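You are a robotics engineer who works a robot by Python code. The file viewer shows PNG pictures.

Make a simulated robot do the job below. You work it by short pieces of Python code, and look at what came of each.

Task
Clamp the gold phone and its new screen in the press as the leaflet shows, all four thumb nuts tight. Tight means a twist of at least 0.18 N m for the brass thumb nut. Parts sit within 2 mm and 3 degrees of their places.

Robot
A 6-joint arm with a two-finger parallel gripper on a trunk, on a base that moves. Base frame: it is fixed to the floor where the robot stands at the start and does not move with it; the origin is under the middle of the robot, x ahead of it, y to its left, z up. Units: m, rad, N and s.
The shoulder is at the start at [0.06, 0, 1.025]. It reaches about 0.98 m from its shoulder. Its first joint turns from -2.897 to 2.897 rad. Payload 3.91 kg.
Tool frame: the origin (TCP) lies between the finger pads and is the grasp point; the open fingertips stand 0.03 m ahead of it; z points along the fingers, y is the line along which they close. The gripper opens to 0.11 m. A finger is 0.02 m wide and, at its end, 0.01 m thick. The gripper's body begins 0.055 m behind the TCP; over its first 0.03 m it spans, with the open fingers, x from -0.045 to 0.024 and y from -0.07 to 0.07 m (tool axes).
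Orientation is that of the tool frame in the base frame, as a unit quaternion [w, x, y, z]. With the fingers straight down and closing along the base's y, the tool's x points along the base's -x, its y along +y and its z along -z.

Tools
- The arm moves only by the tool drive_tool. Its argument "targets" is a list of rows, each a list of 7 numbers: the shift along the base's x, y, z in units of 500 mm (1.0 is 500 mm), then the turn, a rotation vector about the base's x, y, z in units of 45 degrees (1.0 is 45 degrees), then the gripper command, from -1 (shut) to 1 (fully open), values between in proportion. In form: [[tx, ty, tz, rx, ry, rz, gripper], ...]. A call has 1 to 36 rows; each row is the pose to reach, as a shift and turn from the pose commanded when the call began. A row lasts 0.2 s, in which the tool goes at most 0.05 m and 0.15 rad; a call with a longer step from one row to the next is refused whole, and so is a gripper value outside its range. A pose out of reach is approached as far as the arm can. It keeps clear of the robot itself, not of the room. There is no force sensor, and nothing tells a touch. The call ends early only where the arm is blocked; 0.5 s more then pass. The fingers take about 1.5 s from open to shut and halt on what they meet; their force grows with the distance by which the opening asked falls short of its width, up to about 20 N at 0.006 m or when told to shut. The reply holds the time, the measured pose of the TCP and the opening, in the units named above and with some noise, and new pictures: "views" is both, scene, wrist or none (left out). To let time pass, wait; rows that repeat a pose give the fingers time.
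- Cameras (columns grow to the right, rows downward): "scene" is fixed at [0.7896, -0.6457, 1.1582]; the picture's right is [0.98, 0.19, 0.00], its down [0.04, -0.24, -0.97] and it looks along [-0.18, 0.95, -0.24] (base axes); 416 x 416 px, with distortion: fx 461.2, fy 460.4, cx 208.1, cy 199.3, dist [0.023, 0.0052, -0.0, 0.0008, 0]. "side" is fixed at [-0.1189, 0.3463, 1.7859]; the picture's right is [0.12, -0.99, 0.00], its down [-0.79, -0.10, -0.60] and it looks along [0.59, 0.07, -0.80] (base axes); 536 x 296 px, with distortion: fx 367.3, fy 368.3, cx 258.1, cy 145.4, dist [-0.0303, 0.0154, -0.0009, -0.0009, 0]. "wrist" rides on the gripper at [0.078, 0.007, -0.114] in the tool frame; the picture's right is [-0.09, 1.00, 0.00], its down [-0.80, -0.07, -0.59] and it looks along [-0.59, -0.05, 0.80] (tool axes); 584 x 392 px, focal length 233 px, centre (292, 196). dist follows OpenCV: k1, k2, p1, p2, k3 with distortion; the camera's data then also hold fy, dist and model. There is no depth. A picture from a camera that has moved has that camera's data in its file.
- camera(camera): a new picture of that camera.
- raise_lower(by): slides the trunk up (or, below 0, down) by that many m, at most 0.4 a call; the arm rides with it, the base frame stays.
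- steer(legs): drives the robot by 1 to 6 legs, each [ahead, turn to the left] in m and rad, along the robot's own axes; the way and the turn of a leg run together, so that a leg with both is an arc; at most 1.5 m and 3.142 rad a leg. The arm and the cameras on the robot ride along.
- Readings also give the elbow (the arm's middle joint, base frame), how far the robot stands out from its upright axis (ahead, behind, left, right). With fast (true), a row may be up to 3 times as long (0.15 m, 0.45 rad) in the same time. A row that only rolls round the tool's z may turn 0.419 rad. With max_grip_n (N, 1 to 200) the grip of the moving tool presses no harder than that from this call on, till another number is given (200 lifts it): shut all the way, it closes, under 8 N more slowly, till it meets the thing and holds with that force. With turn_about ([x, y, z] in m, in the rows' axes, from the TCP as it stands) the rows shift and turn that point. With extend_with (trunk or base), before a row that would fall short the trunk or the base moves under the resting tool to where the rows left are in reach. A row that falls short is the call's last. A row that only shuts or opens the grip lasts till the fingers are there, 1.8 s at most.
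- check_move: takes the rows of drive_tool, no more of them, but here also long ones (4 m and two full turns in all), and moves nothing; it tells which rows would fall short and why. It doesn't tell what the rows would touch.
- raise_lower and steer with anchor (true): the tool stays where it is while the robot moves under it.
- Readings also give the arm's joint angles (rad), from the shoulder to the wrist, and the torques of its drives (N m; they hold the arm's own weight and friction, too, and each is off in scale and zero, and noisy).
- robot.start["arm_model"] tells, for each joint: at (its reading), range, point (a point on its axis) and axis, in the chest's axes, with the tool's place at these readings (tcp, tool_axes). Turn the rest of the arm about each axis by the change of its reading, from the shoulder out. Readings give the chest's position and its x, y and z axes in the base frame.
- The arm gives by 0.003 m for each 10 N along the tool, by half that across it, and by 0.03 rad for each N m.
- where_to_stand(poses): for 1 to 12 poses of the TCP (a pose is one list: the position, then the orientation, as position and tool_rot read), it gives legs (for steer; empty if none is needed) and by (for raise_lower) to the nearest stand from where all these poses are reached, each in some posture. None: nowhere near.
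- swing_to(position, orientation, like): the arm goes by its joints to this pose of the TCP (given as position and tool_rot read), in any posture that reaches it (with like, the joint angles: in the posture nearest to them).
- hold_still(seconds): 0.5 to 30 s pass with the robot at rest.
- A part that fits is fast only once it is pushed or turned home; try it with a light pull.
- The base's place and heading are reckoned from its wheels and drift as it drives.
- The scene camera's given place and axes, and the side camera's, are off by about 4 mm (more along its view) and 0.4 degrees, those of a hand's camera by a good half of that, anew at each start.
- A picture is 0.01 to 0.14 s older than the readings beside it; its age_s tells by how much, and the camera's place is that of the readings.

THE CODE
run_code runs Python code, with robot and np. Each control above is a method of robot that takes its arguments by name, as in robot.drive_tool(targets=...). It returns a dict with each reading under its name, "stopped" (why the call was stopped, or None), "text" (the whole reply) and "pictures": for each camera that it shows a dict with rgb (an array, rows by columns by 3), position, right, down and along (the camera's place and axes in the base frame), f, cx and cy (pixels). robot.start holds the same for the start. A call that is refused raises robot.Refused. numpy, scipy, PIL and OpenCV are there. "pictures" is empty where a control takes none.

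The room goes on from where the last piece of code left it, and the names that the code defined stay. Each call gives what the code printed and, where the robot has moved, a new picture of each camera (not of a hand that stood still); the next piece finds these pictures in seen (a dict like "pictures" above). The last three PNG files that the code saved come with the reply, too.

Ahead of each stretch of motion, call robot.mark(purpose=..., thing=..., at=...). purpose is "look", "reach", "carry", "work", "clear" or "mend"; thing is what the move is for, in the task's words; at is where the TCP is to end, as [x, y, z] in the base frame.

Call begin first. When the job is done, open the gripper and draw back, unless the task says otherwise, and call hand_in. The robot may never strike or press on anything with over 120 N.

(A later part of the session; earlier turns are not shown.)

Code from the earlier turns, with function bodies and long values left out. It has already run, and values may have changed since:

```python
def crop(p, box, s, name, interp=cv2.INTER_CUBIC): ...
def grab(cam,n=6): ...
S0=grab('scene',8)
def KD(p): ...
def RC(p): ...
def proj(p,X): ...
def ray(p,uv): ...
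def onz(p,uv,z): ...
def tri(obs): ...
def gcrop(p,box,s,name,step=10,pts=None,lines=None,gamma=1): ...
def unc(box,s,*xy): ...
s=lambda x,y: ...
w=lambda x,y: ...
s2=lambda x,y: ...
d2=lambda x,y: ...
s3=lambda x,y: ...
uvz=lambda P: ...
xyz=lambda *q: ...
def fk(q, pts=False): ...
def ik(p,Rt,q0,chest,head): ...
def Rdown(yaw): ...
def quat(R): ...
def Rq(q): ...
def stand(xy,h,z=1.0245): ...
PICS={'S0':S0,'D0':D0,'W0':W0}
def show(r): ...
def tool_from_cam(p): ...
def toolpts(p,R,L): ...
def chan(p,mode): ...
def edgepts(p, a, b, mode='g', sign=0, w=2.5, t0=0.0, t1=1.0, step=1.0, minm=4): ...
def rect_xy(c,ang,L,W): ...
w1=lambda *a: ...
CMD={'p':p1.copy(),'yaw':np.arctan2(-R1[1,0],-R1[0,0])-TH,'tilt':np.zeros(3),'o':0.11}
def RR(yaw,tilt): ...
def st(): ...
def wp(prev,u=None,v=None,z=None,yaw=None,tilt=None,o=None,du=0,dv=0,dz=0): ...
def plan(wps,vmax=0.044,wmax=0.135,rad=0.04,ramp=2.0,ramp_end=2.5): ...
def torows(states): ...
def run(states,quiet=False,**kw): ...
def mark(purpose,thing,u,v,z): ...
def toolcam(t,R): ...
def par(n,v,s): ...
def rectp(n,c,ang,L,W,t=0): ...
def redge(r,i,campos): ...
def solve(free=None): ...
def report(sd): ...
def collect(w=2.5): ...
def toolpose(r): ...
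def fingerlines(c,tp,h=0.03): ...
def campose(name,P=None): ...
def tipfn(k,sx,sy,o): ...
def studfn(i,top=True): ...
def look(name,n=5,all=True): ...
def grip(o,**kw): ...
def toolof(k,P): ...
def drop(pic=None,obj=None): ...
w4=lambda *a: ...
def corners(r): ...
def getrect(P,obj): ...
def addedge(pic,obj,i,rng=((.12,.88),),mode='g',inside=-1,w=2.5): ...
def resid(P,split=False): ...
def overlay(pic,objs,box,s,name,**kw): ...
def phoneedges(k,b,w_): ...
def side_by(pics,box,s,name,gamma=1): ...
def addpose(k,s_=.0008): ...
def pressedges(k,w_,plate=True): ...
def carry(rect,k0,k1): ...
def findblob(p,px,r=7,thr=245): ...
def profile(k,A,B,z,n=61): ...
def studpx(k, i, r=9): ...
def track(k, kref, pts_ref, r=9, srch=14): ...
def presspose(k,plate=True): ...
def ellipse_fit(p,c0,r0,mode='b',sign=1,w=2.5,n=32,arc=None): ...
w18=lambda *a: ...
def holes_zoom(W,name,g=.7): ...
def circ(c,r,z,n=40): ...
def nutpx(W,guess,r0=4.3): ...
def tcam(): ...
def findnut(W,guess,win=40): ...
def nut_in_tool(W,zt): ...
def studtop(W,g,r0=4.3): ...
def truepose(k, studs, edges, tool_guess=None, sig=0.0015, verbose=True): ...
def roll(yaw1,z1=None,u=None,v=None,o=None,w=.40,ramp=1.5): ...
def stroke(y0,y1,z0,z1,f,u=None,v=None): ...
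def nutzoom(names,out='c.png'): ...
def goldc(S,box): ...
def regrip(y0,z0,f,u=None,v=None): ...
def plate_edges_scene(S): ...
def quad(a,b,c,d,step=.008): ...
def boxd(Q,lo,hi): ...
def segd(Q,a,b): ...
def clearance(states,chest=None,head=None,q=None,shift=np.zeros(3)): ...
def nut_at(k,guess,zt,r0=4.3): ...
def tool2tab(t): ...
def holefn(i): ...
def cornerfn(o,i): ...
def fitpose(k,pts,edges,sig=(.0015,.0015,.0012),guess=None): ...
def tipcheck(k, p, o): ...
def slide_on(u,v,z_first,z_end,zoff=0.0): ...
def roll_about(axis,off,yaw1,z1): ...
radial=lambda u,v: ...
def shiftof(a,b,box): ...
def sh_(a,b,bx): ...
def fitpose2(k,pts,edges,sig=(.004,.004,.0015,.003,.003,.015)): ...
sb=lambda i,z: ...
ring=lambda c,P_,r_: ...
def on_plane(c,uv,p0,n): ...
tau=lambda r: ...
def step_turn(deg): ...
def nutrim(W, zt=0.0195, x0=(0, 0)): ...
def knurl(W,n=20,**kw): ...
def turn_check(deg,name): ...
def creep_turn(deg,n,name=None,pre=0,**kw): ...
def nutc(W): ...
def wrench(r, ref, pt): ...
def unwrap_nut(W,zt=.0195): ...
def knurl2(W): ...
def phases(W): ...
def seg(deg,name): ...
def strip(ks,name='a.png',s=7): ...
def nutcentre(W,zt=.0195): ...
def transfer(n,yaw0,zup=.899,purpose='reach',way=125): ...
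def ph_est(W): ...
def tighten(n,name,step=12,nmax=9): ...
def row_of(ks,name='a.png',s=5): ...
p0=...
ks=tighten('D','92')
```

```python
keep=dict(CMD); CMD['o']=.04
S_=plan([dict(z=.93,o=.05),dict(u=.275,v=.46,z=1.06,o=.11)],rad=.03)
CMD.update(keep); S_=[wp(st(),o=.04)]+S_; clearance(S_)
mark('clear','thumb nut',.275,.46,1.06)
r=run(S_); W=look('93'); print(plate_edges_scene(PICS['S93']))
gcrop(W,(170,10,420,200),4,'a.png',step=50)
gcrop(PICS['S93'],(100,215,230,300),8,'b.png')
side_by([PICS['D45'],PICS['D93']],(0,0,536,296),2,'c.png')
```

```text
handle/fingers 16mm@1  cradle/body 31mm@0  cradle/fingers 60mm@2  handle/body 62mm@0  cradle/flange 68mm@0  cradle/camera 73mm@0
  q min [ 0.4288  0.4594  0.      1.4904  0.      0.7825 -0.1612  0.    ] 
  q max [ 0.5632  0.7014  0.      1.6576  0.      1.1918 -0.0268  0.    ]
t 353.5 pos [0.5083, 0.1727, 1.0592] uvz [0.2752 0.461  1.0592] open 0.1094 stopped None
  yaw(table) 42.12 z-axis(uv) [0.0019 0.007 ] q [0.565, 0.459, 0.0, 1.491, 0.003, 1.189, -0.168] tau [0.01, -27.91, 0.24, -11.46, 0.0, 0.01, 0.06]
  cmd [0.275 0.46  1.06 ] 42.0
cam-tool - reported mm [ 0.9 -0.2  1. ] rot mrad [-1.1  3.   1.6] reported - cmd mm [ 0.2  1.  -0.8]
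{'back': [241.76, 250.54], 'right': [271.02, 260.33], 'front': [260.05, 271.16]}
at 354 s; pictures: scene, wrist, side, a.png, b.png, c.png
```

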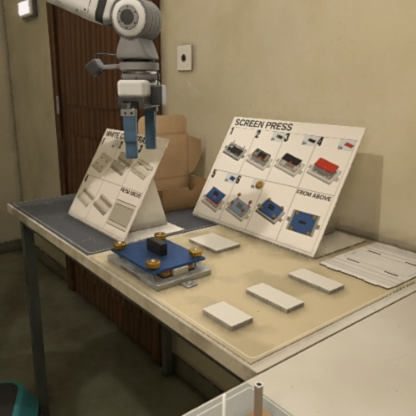

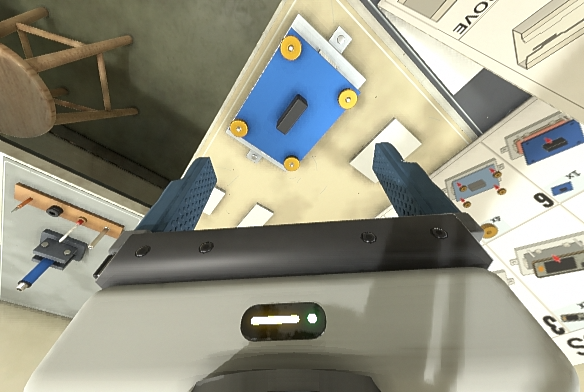

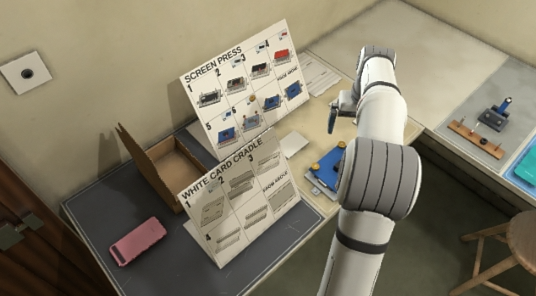

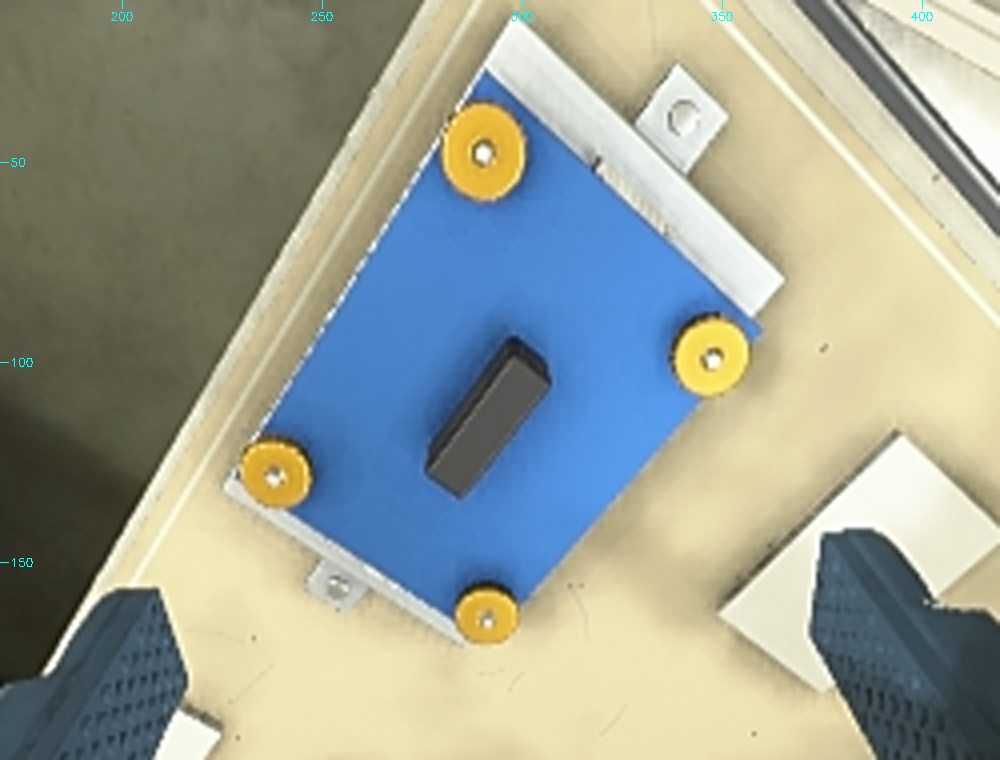

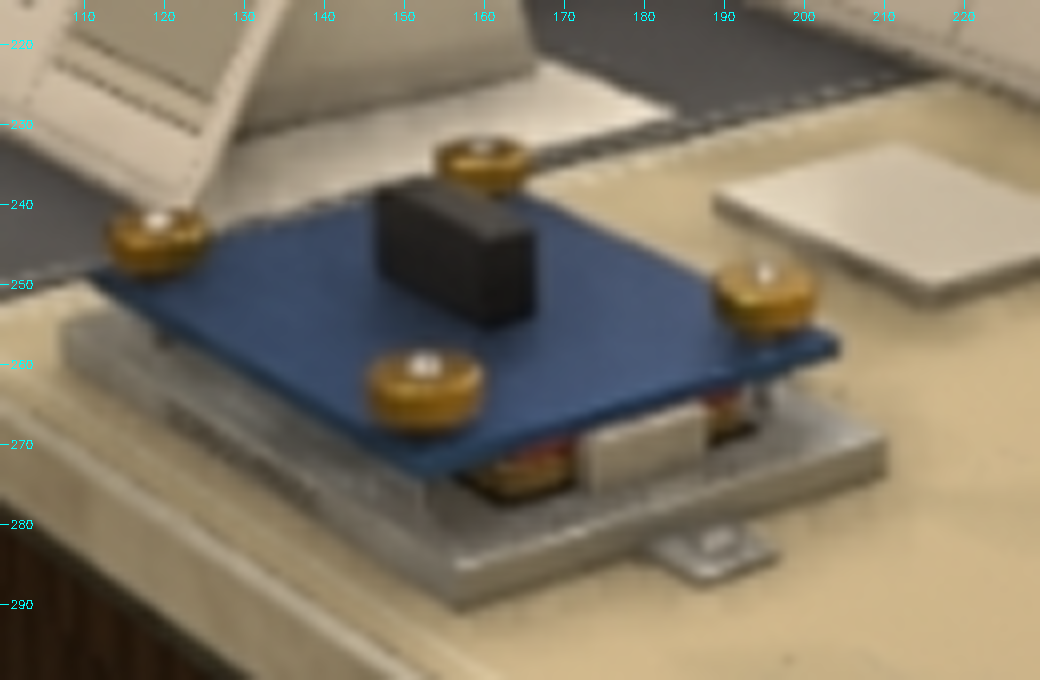

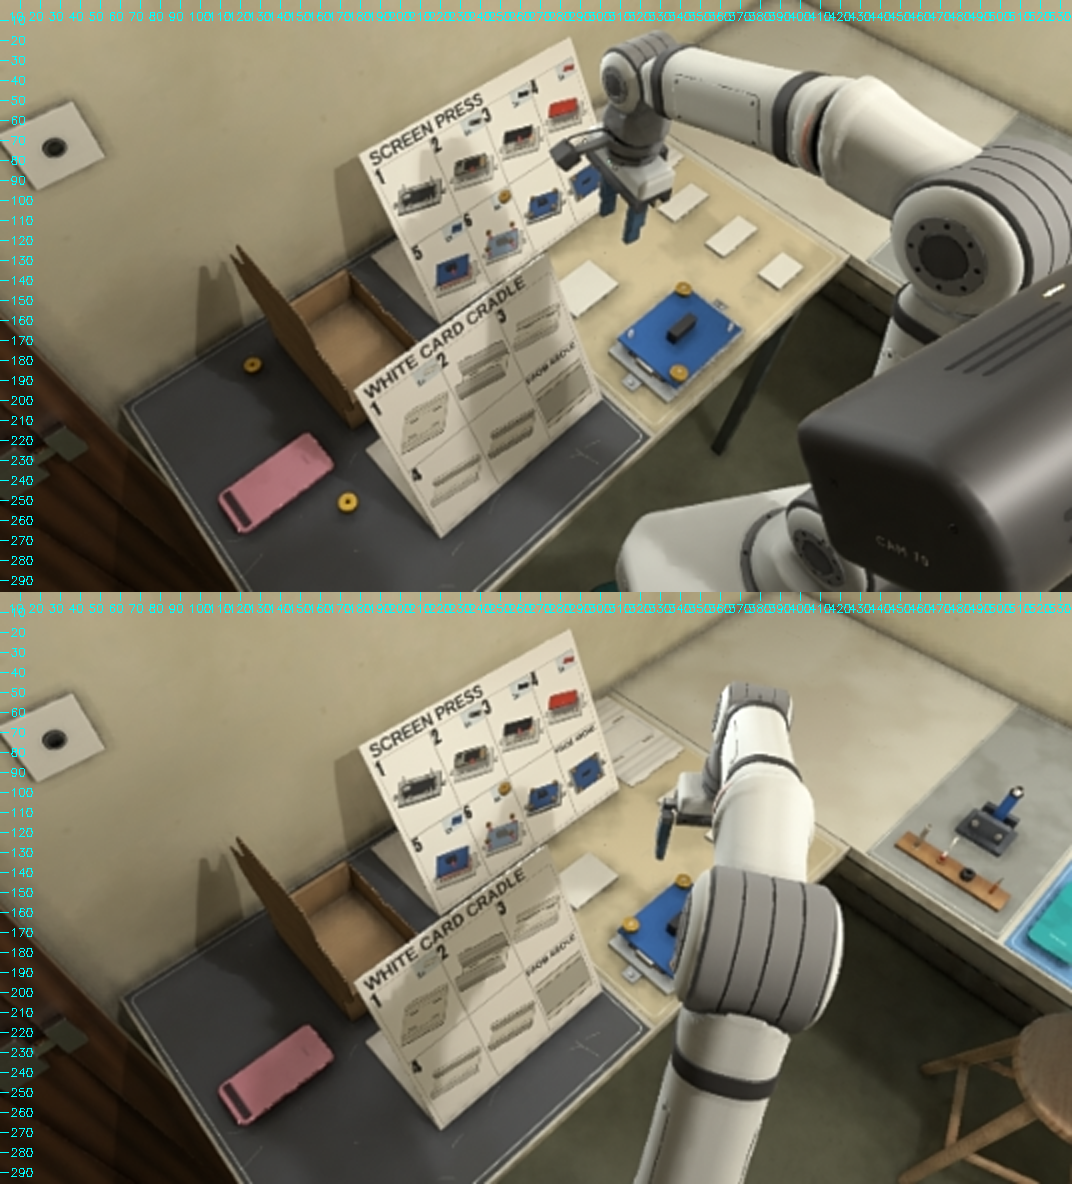

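```python
print([k for k in PICS if k[0]=='S'][:30])
ref=[k for k in ('S21','S22','S23') if k in PICS][0]
S=grab('scene',12); side_by([PICS[ref],S],(145,252,215,285),14,'a.png',gamma=.7)
side_by([PICS['W60'],PICS['W83_4']],(150,90,450,150),4,'b.png',gamma=.7)
P0_=S0 if isinstance(S0,dict) else None
side_by([P0_,S],(0,100,416,416),2,'c.png')
print([sh_(ref,'S93',bx) for bx in [(240,110,370,250),(195,265,350,335),(155,266,200,282)]])
```

```text
['S0', 'S1', 'S2', 'S3', 'S4', 'S5', 'S6', 'S7', 'S8', 'S9', 'S10', 'S11', 'S12', 'S13', 'S14', 'S15', 'S16', 'S17', 'S18', 'S19', 'S20', 'S21', 'S22', 'S23', 'S24', 'S25', 'S26', 'S27', 'S28', 'S29']
[[0.01, -0.01], [0.02, -0.01], [0.08, -0.01]]
at 354 s; pictures: a.png, b.png, c.png
```

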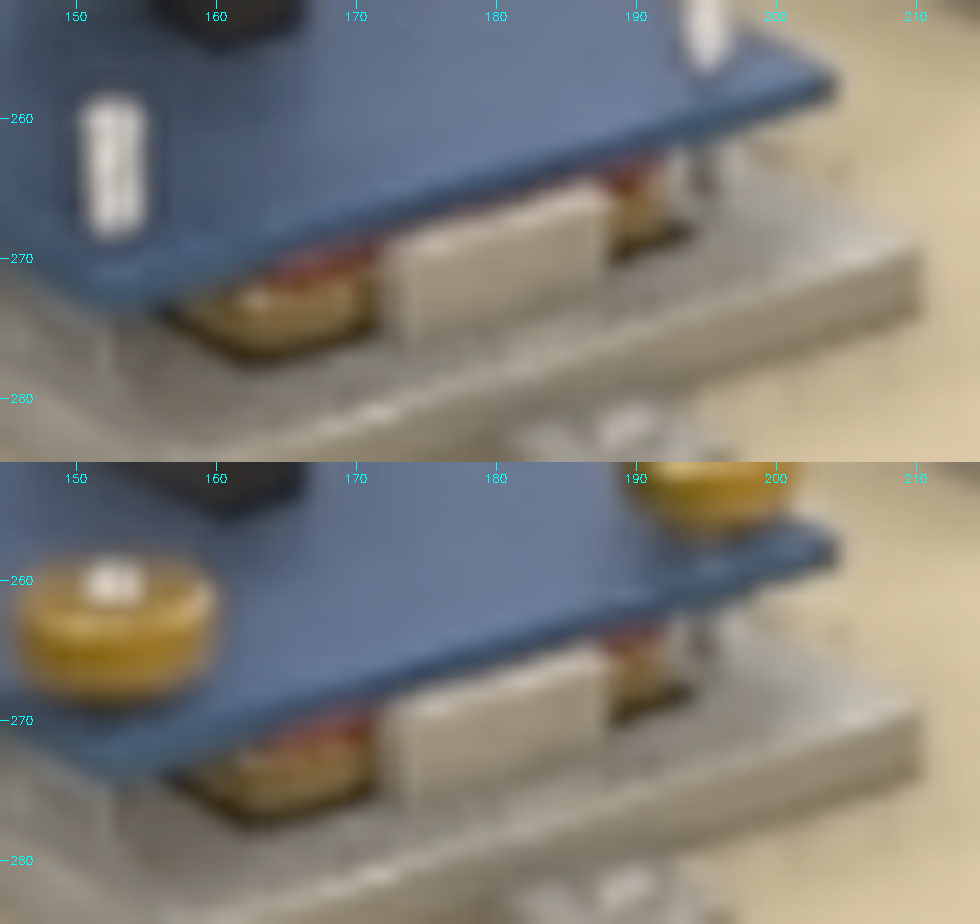

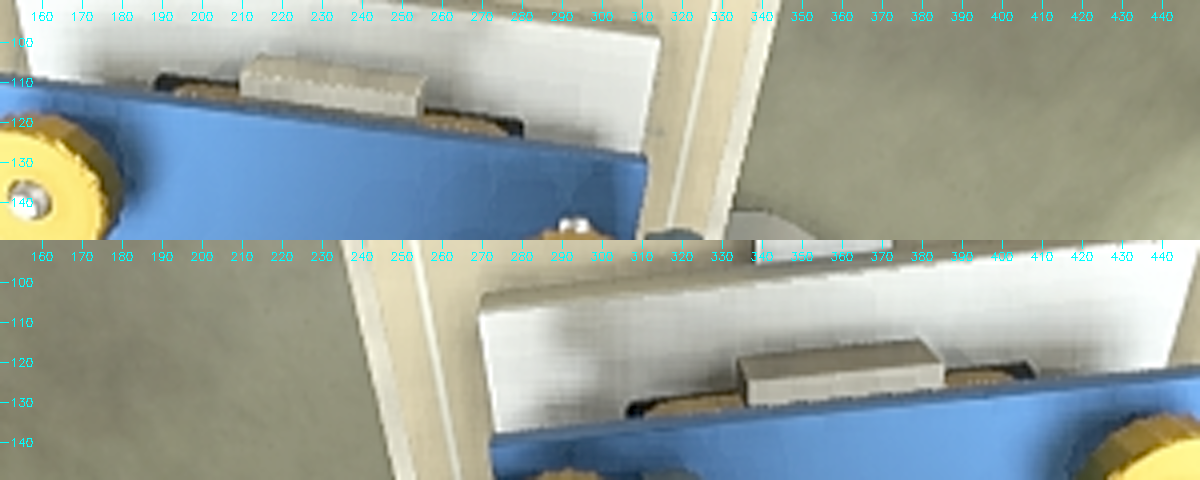

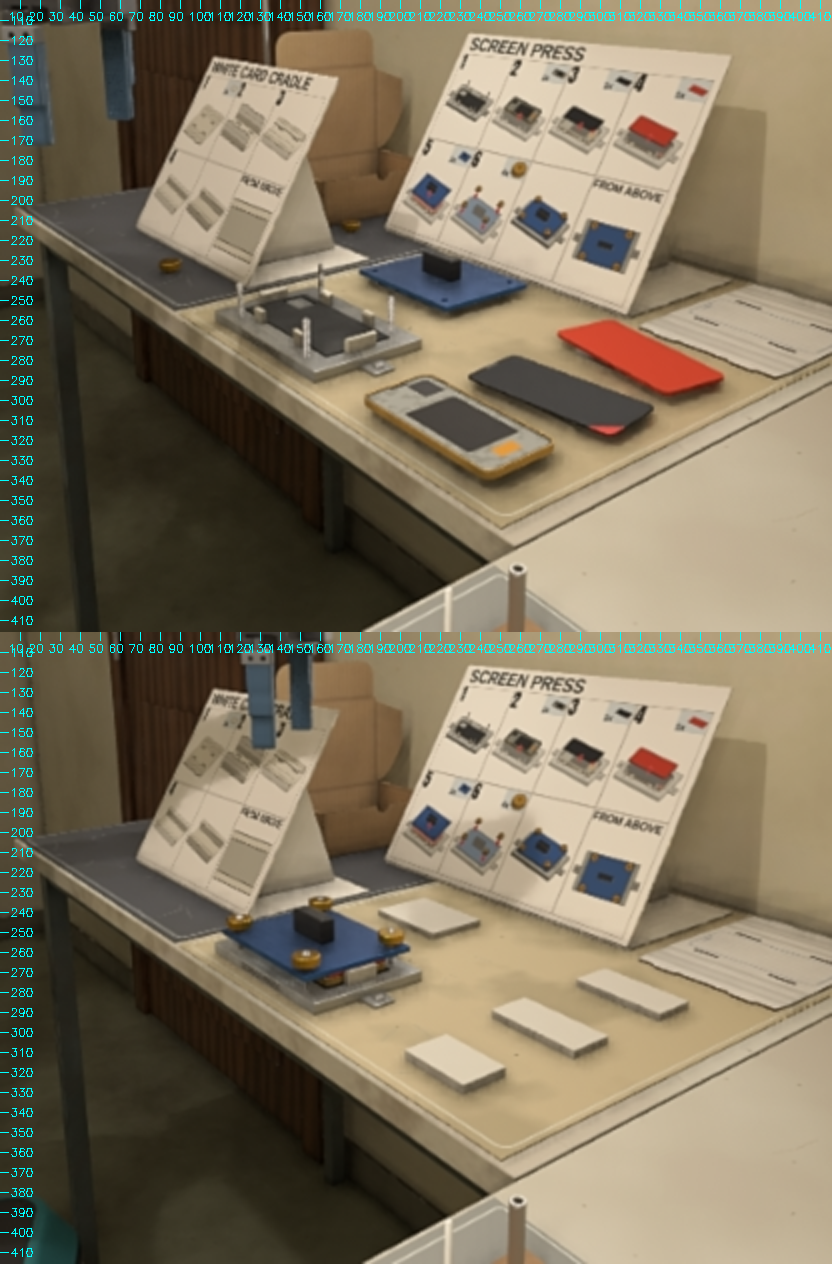

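Request:
hand_in()

```text
Handed in.
```

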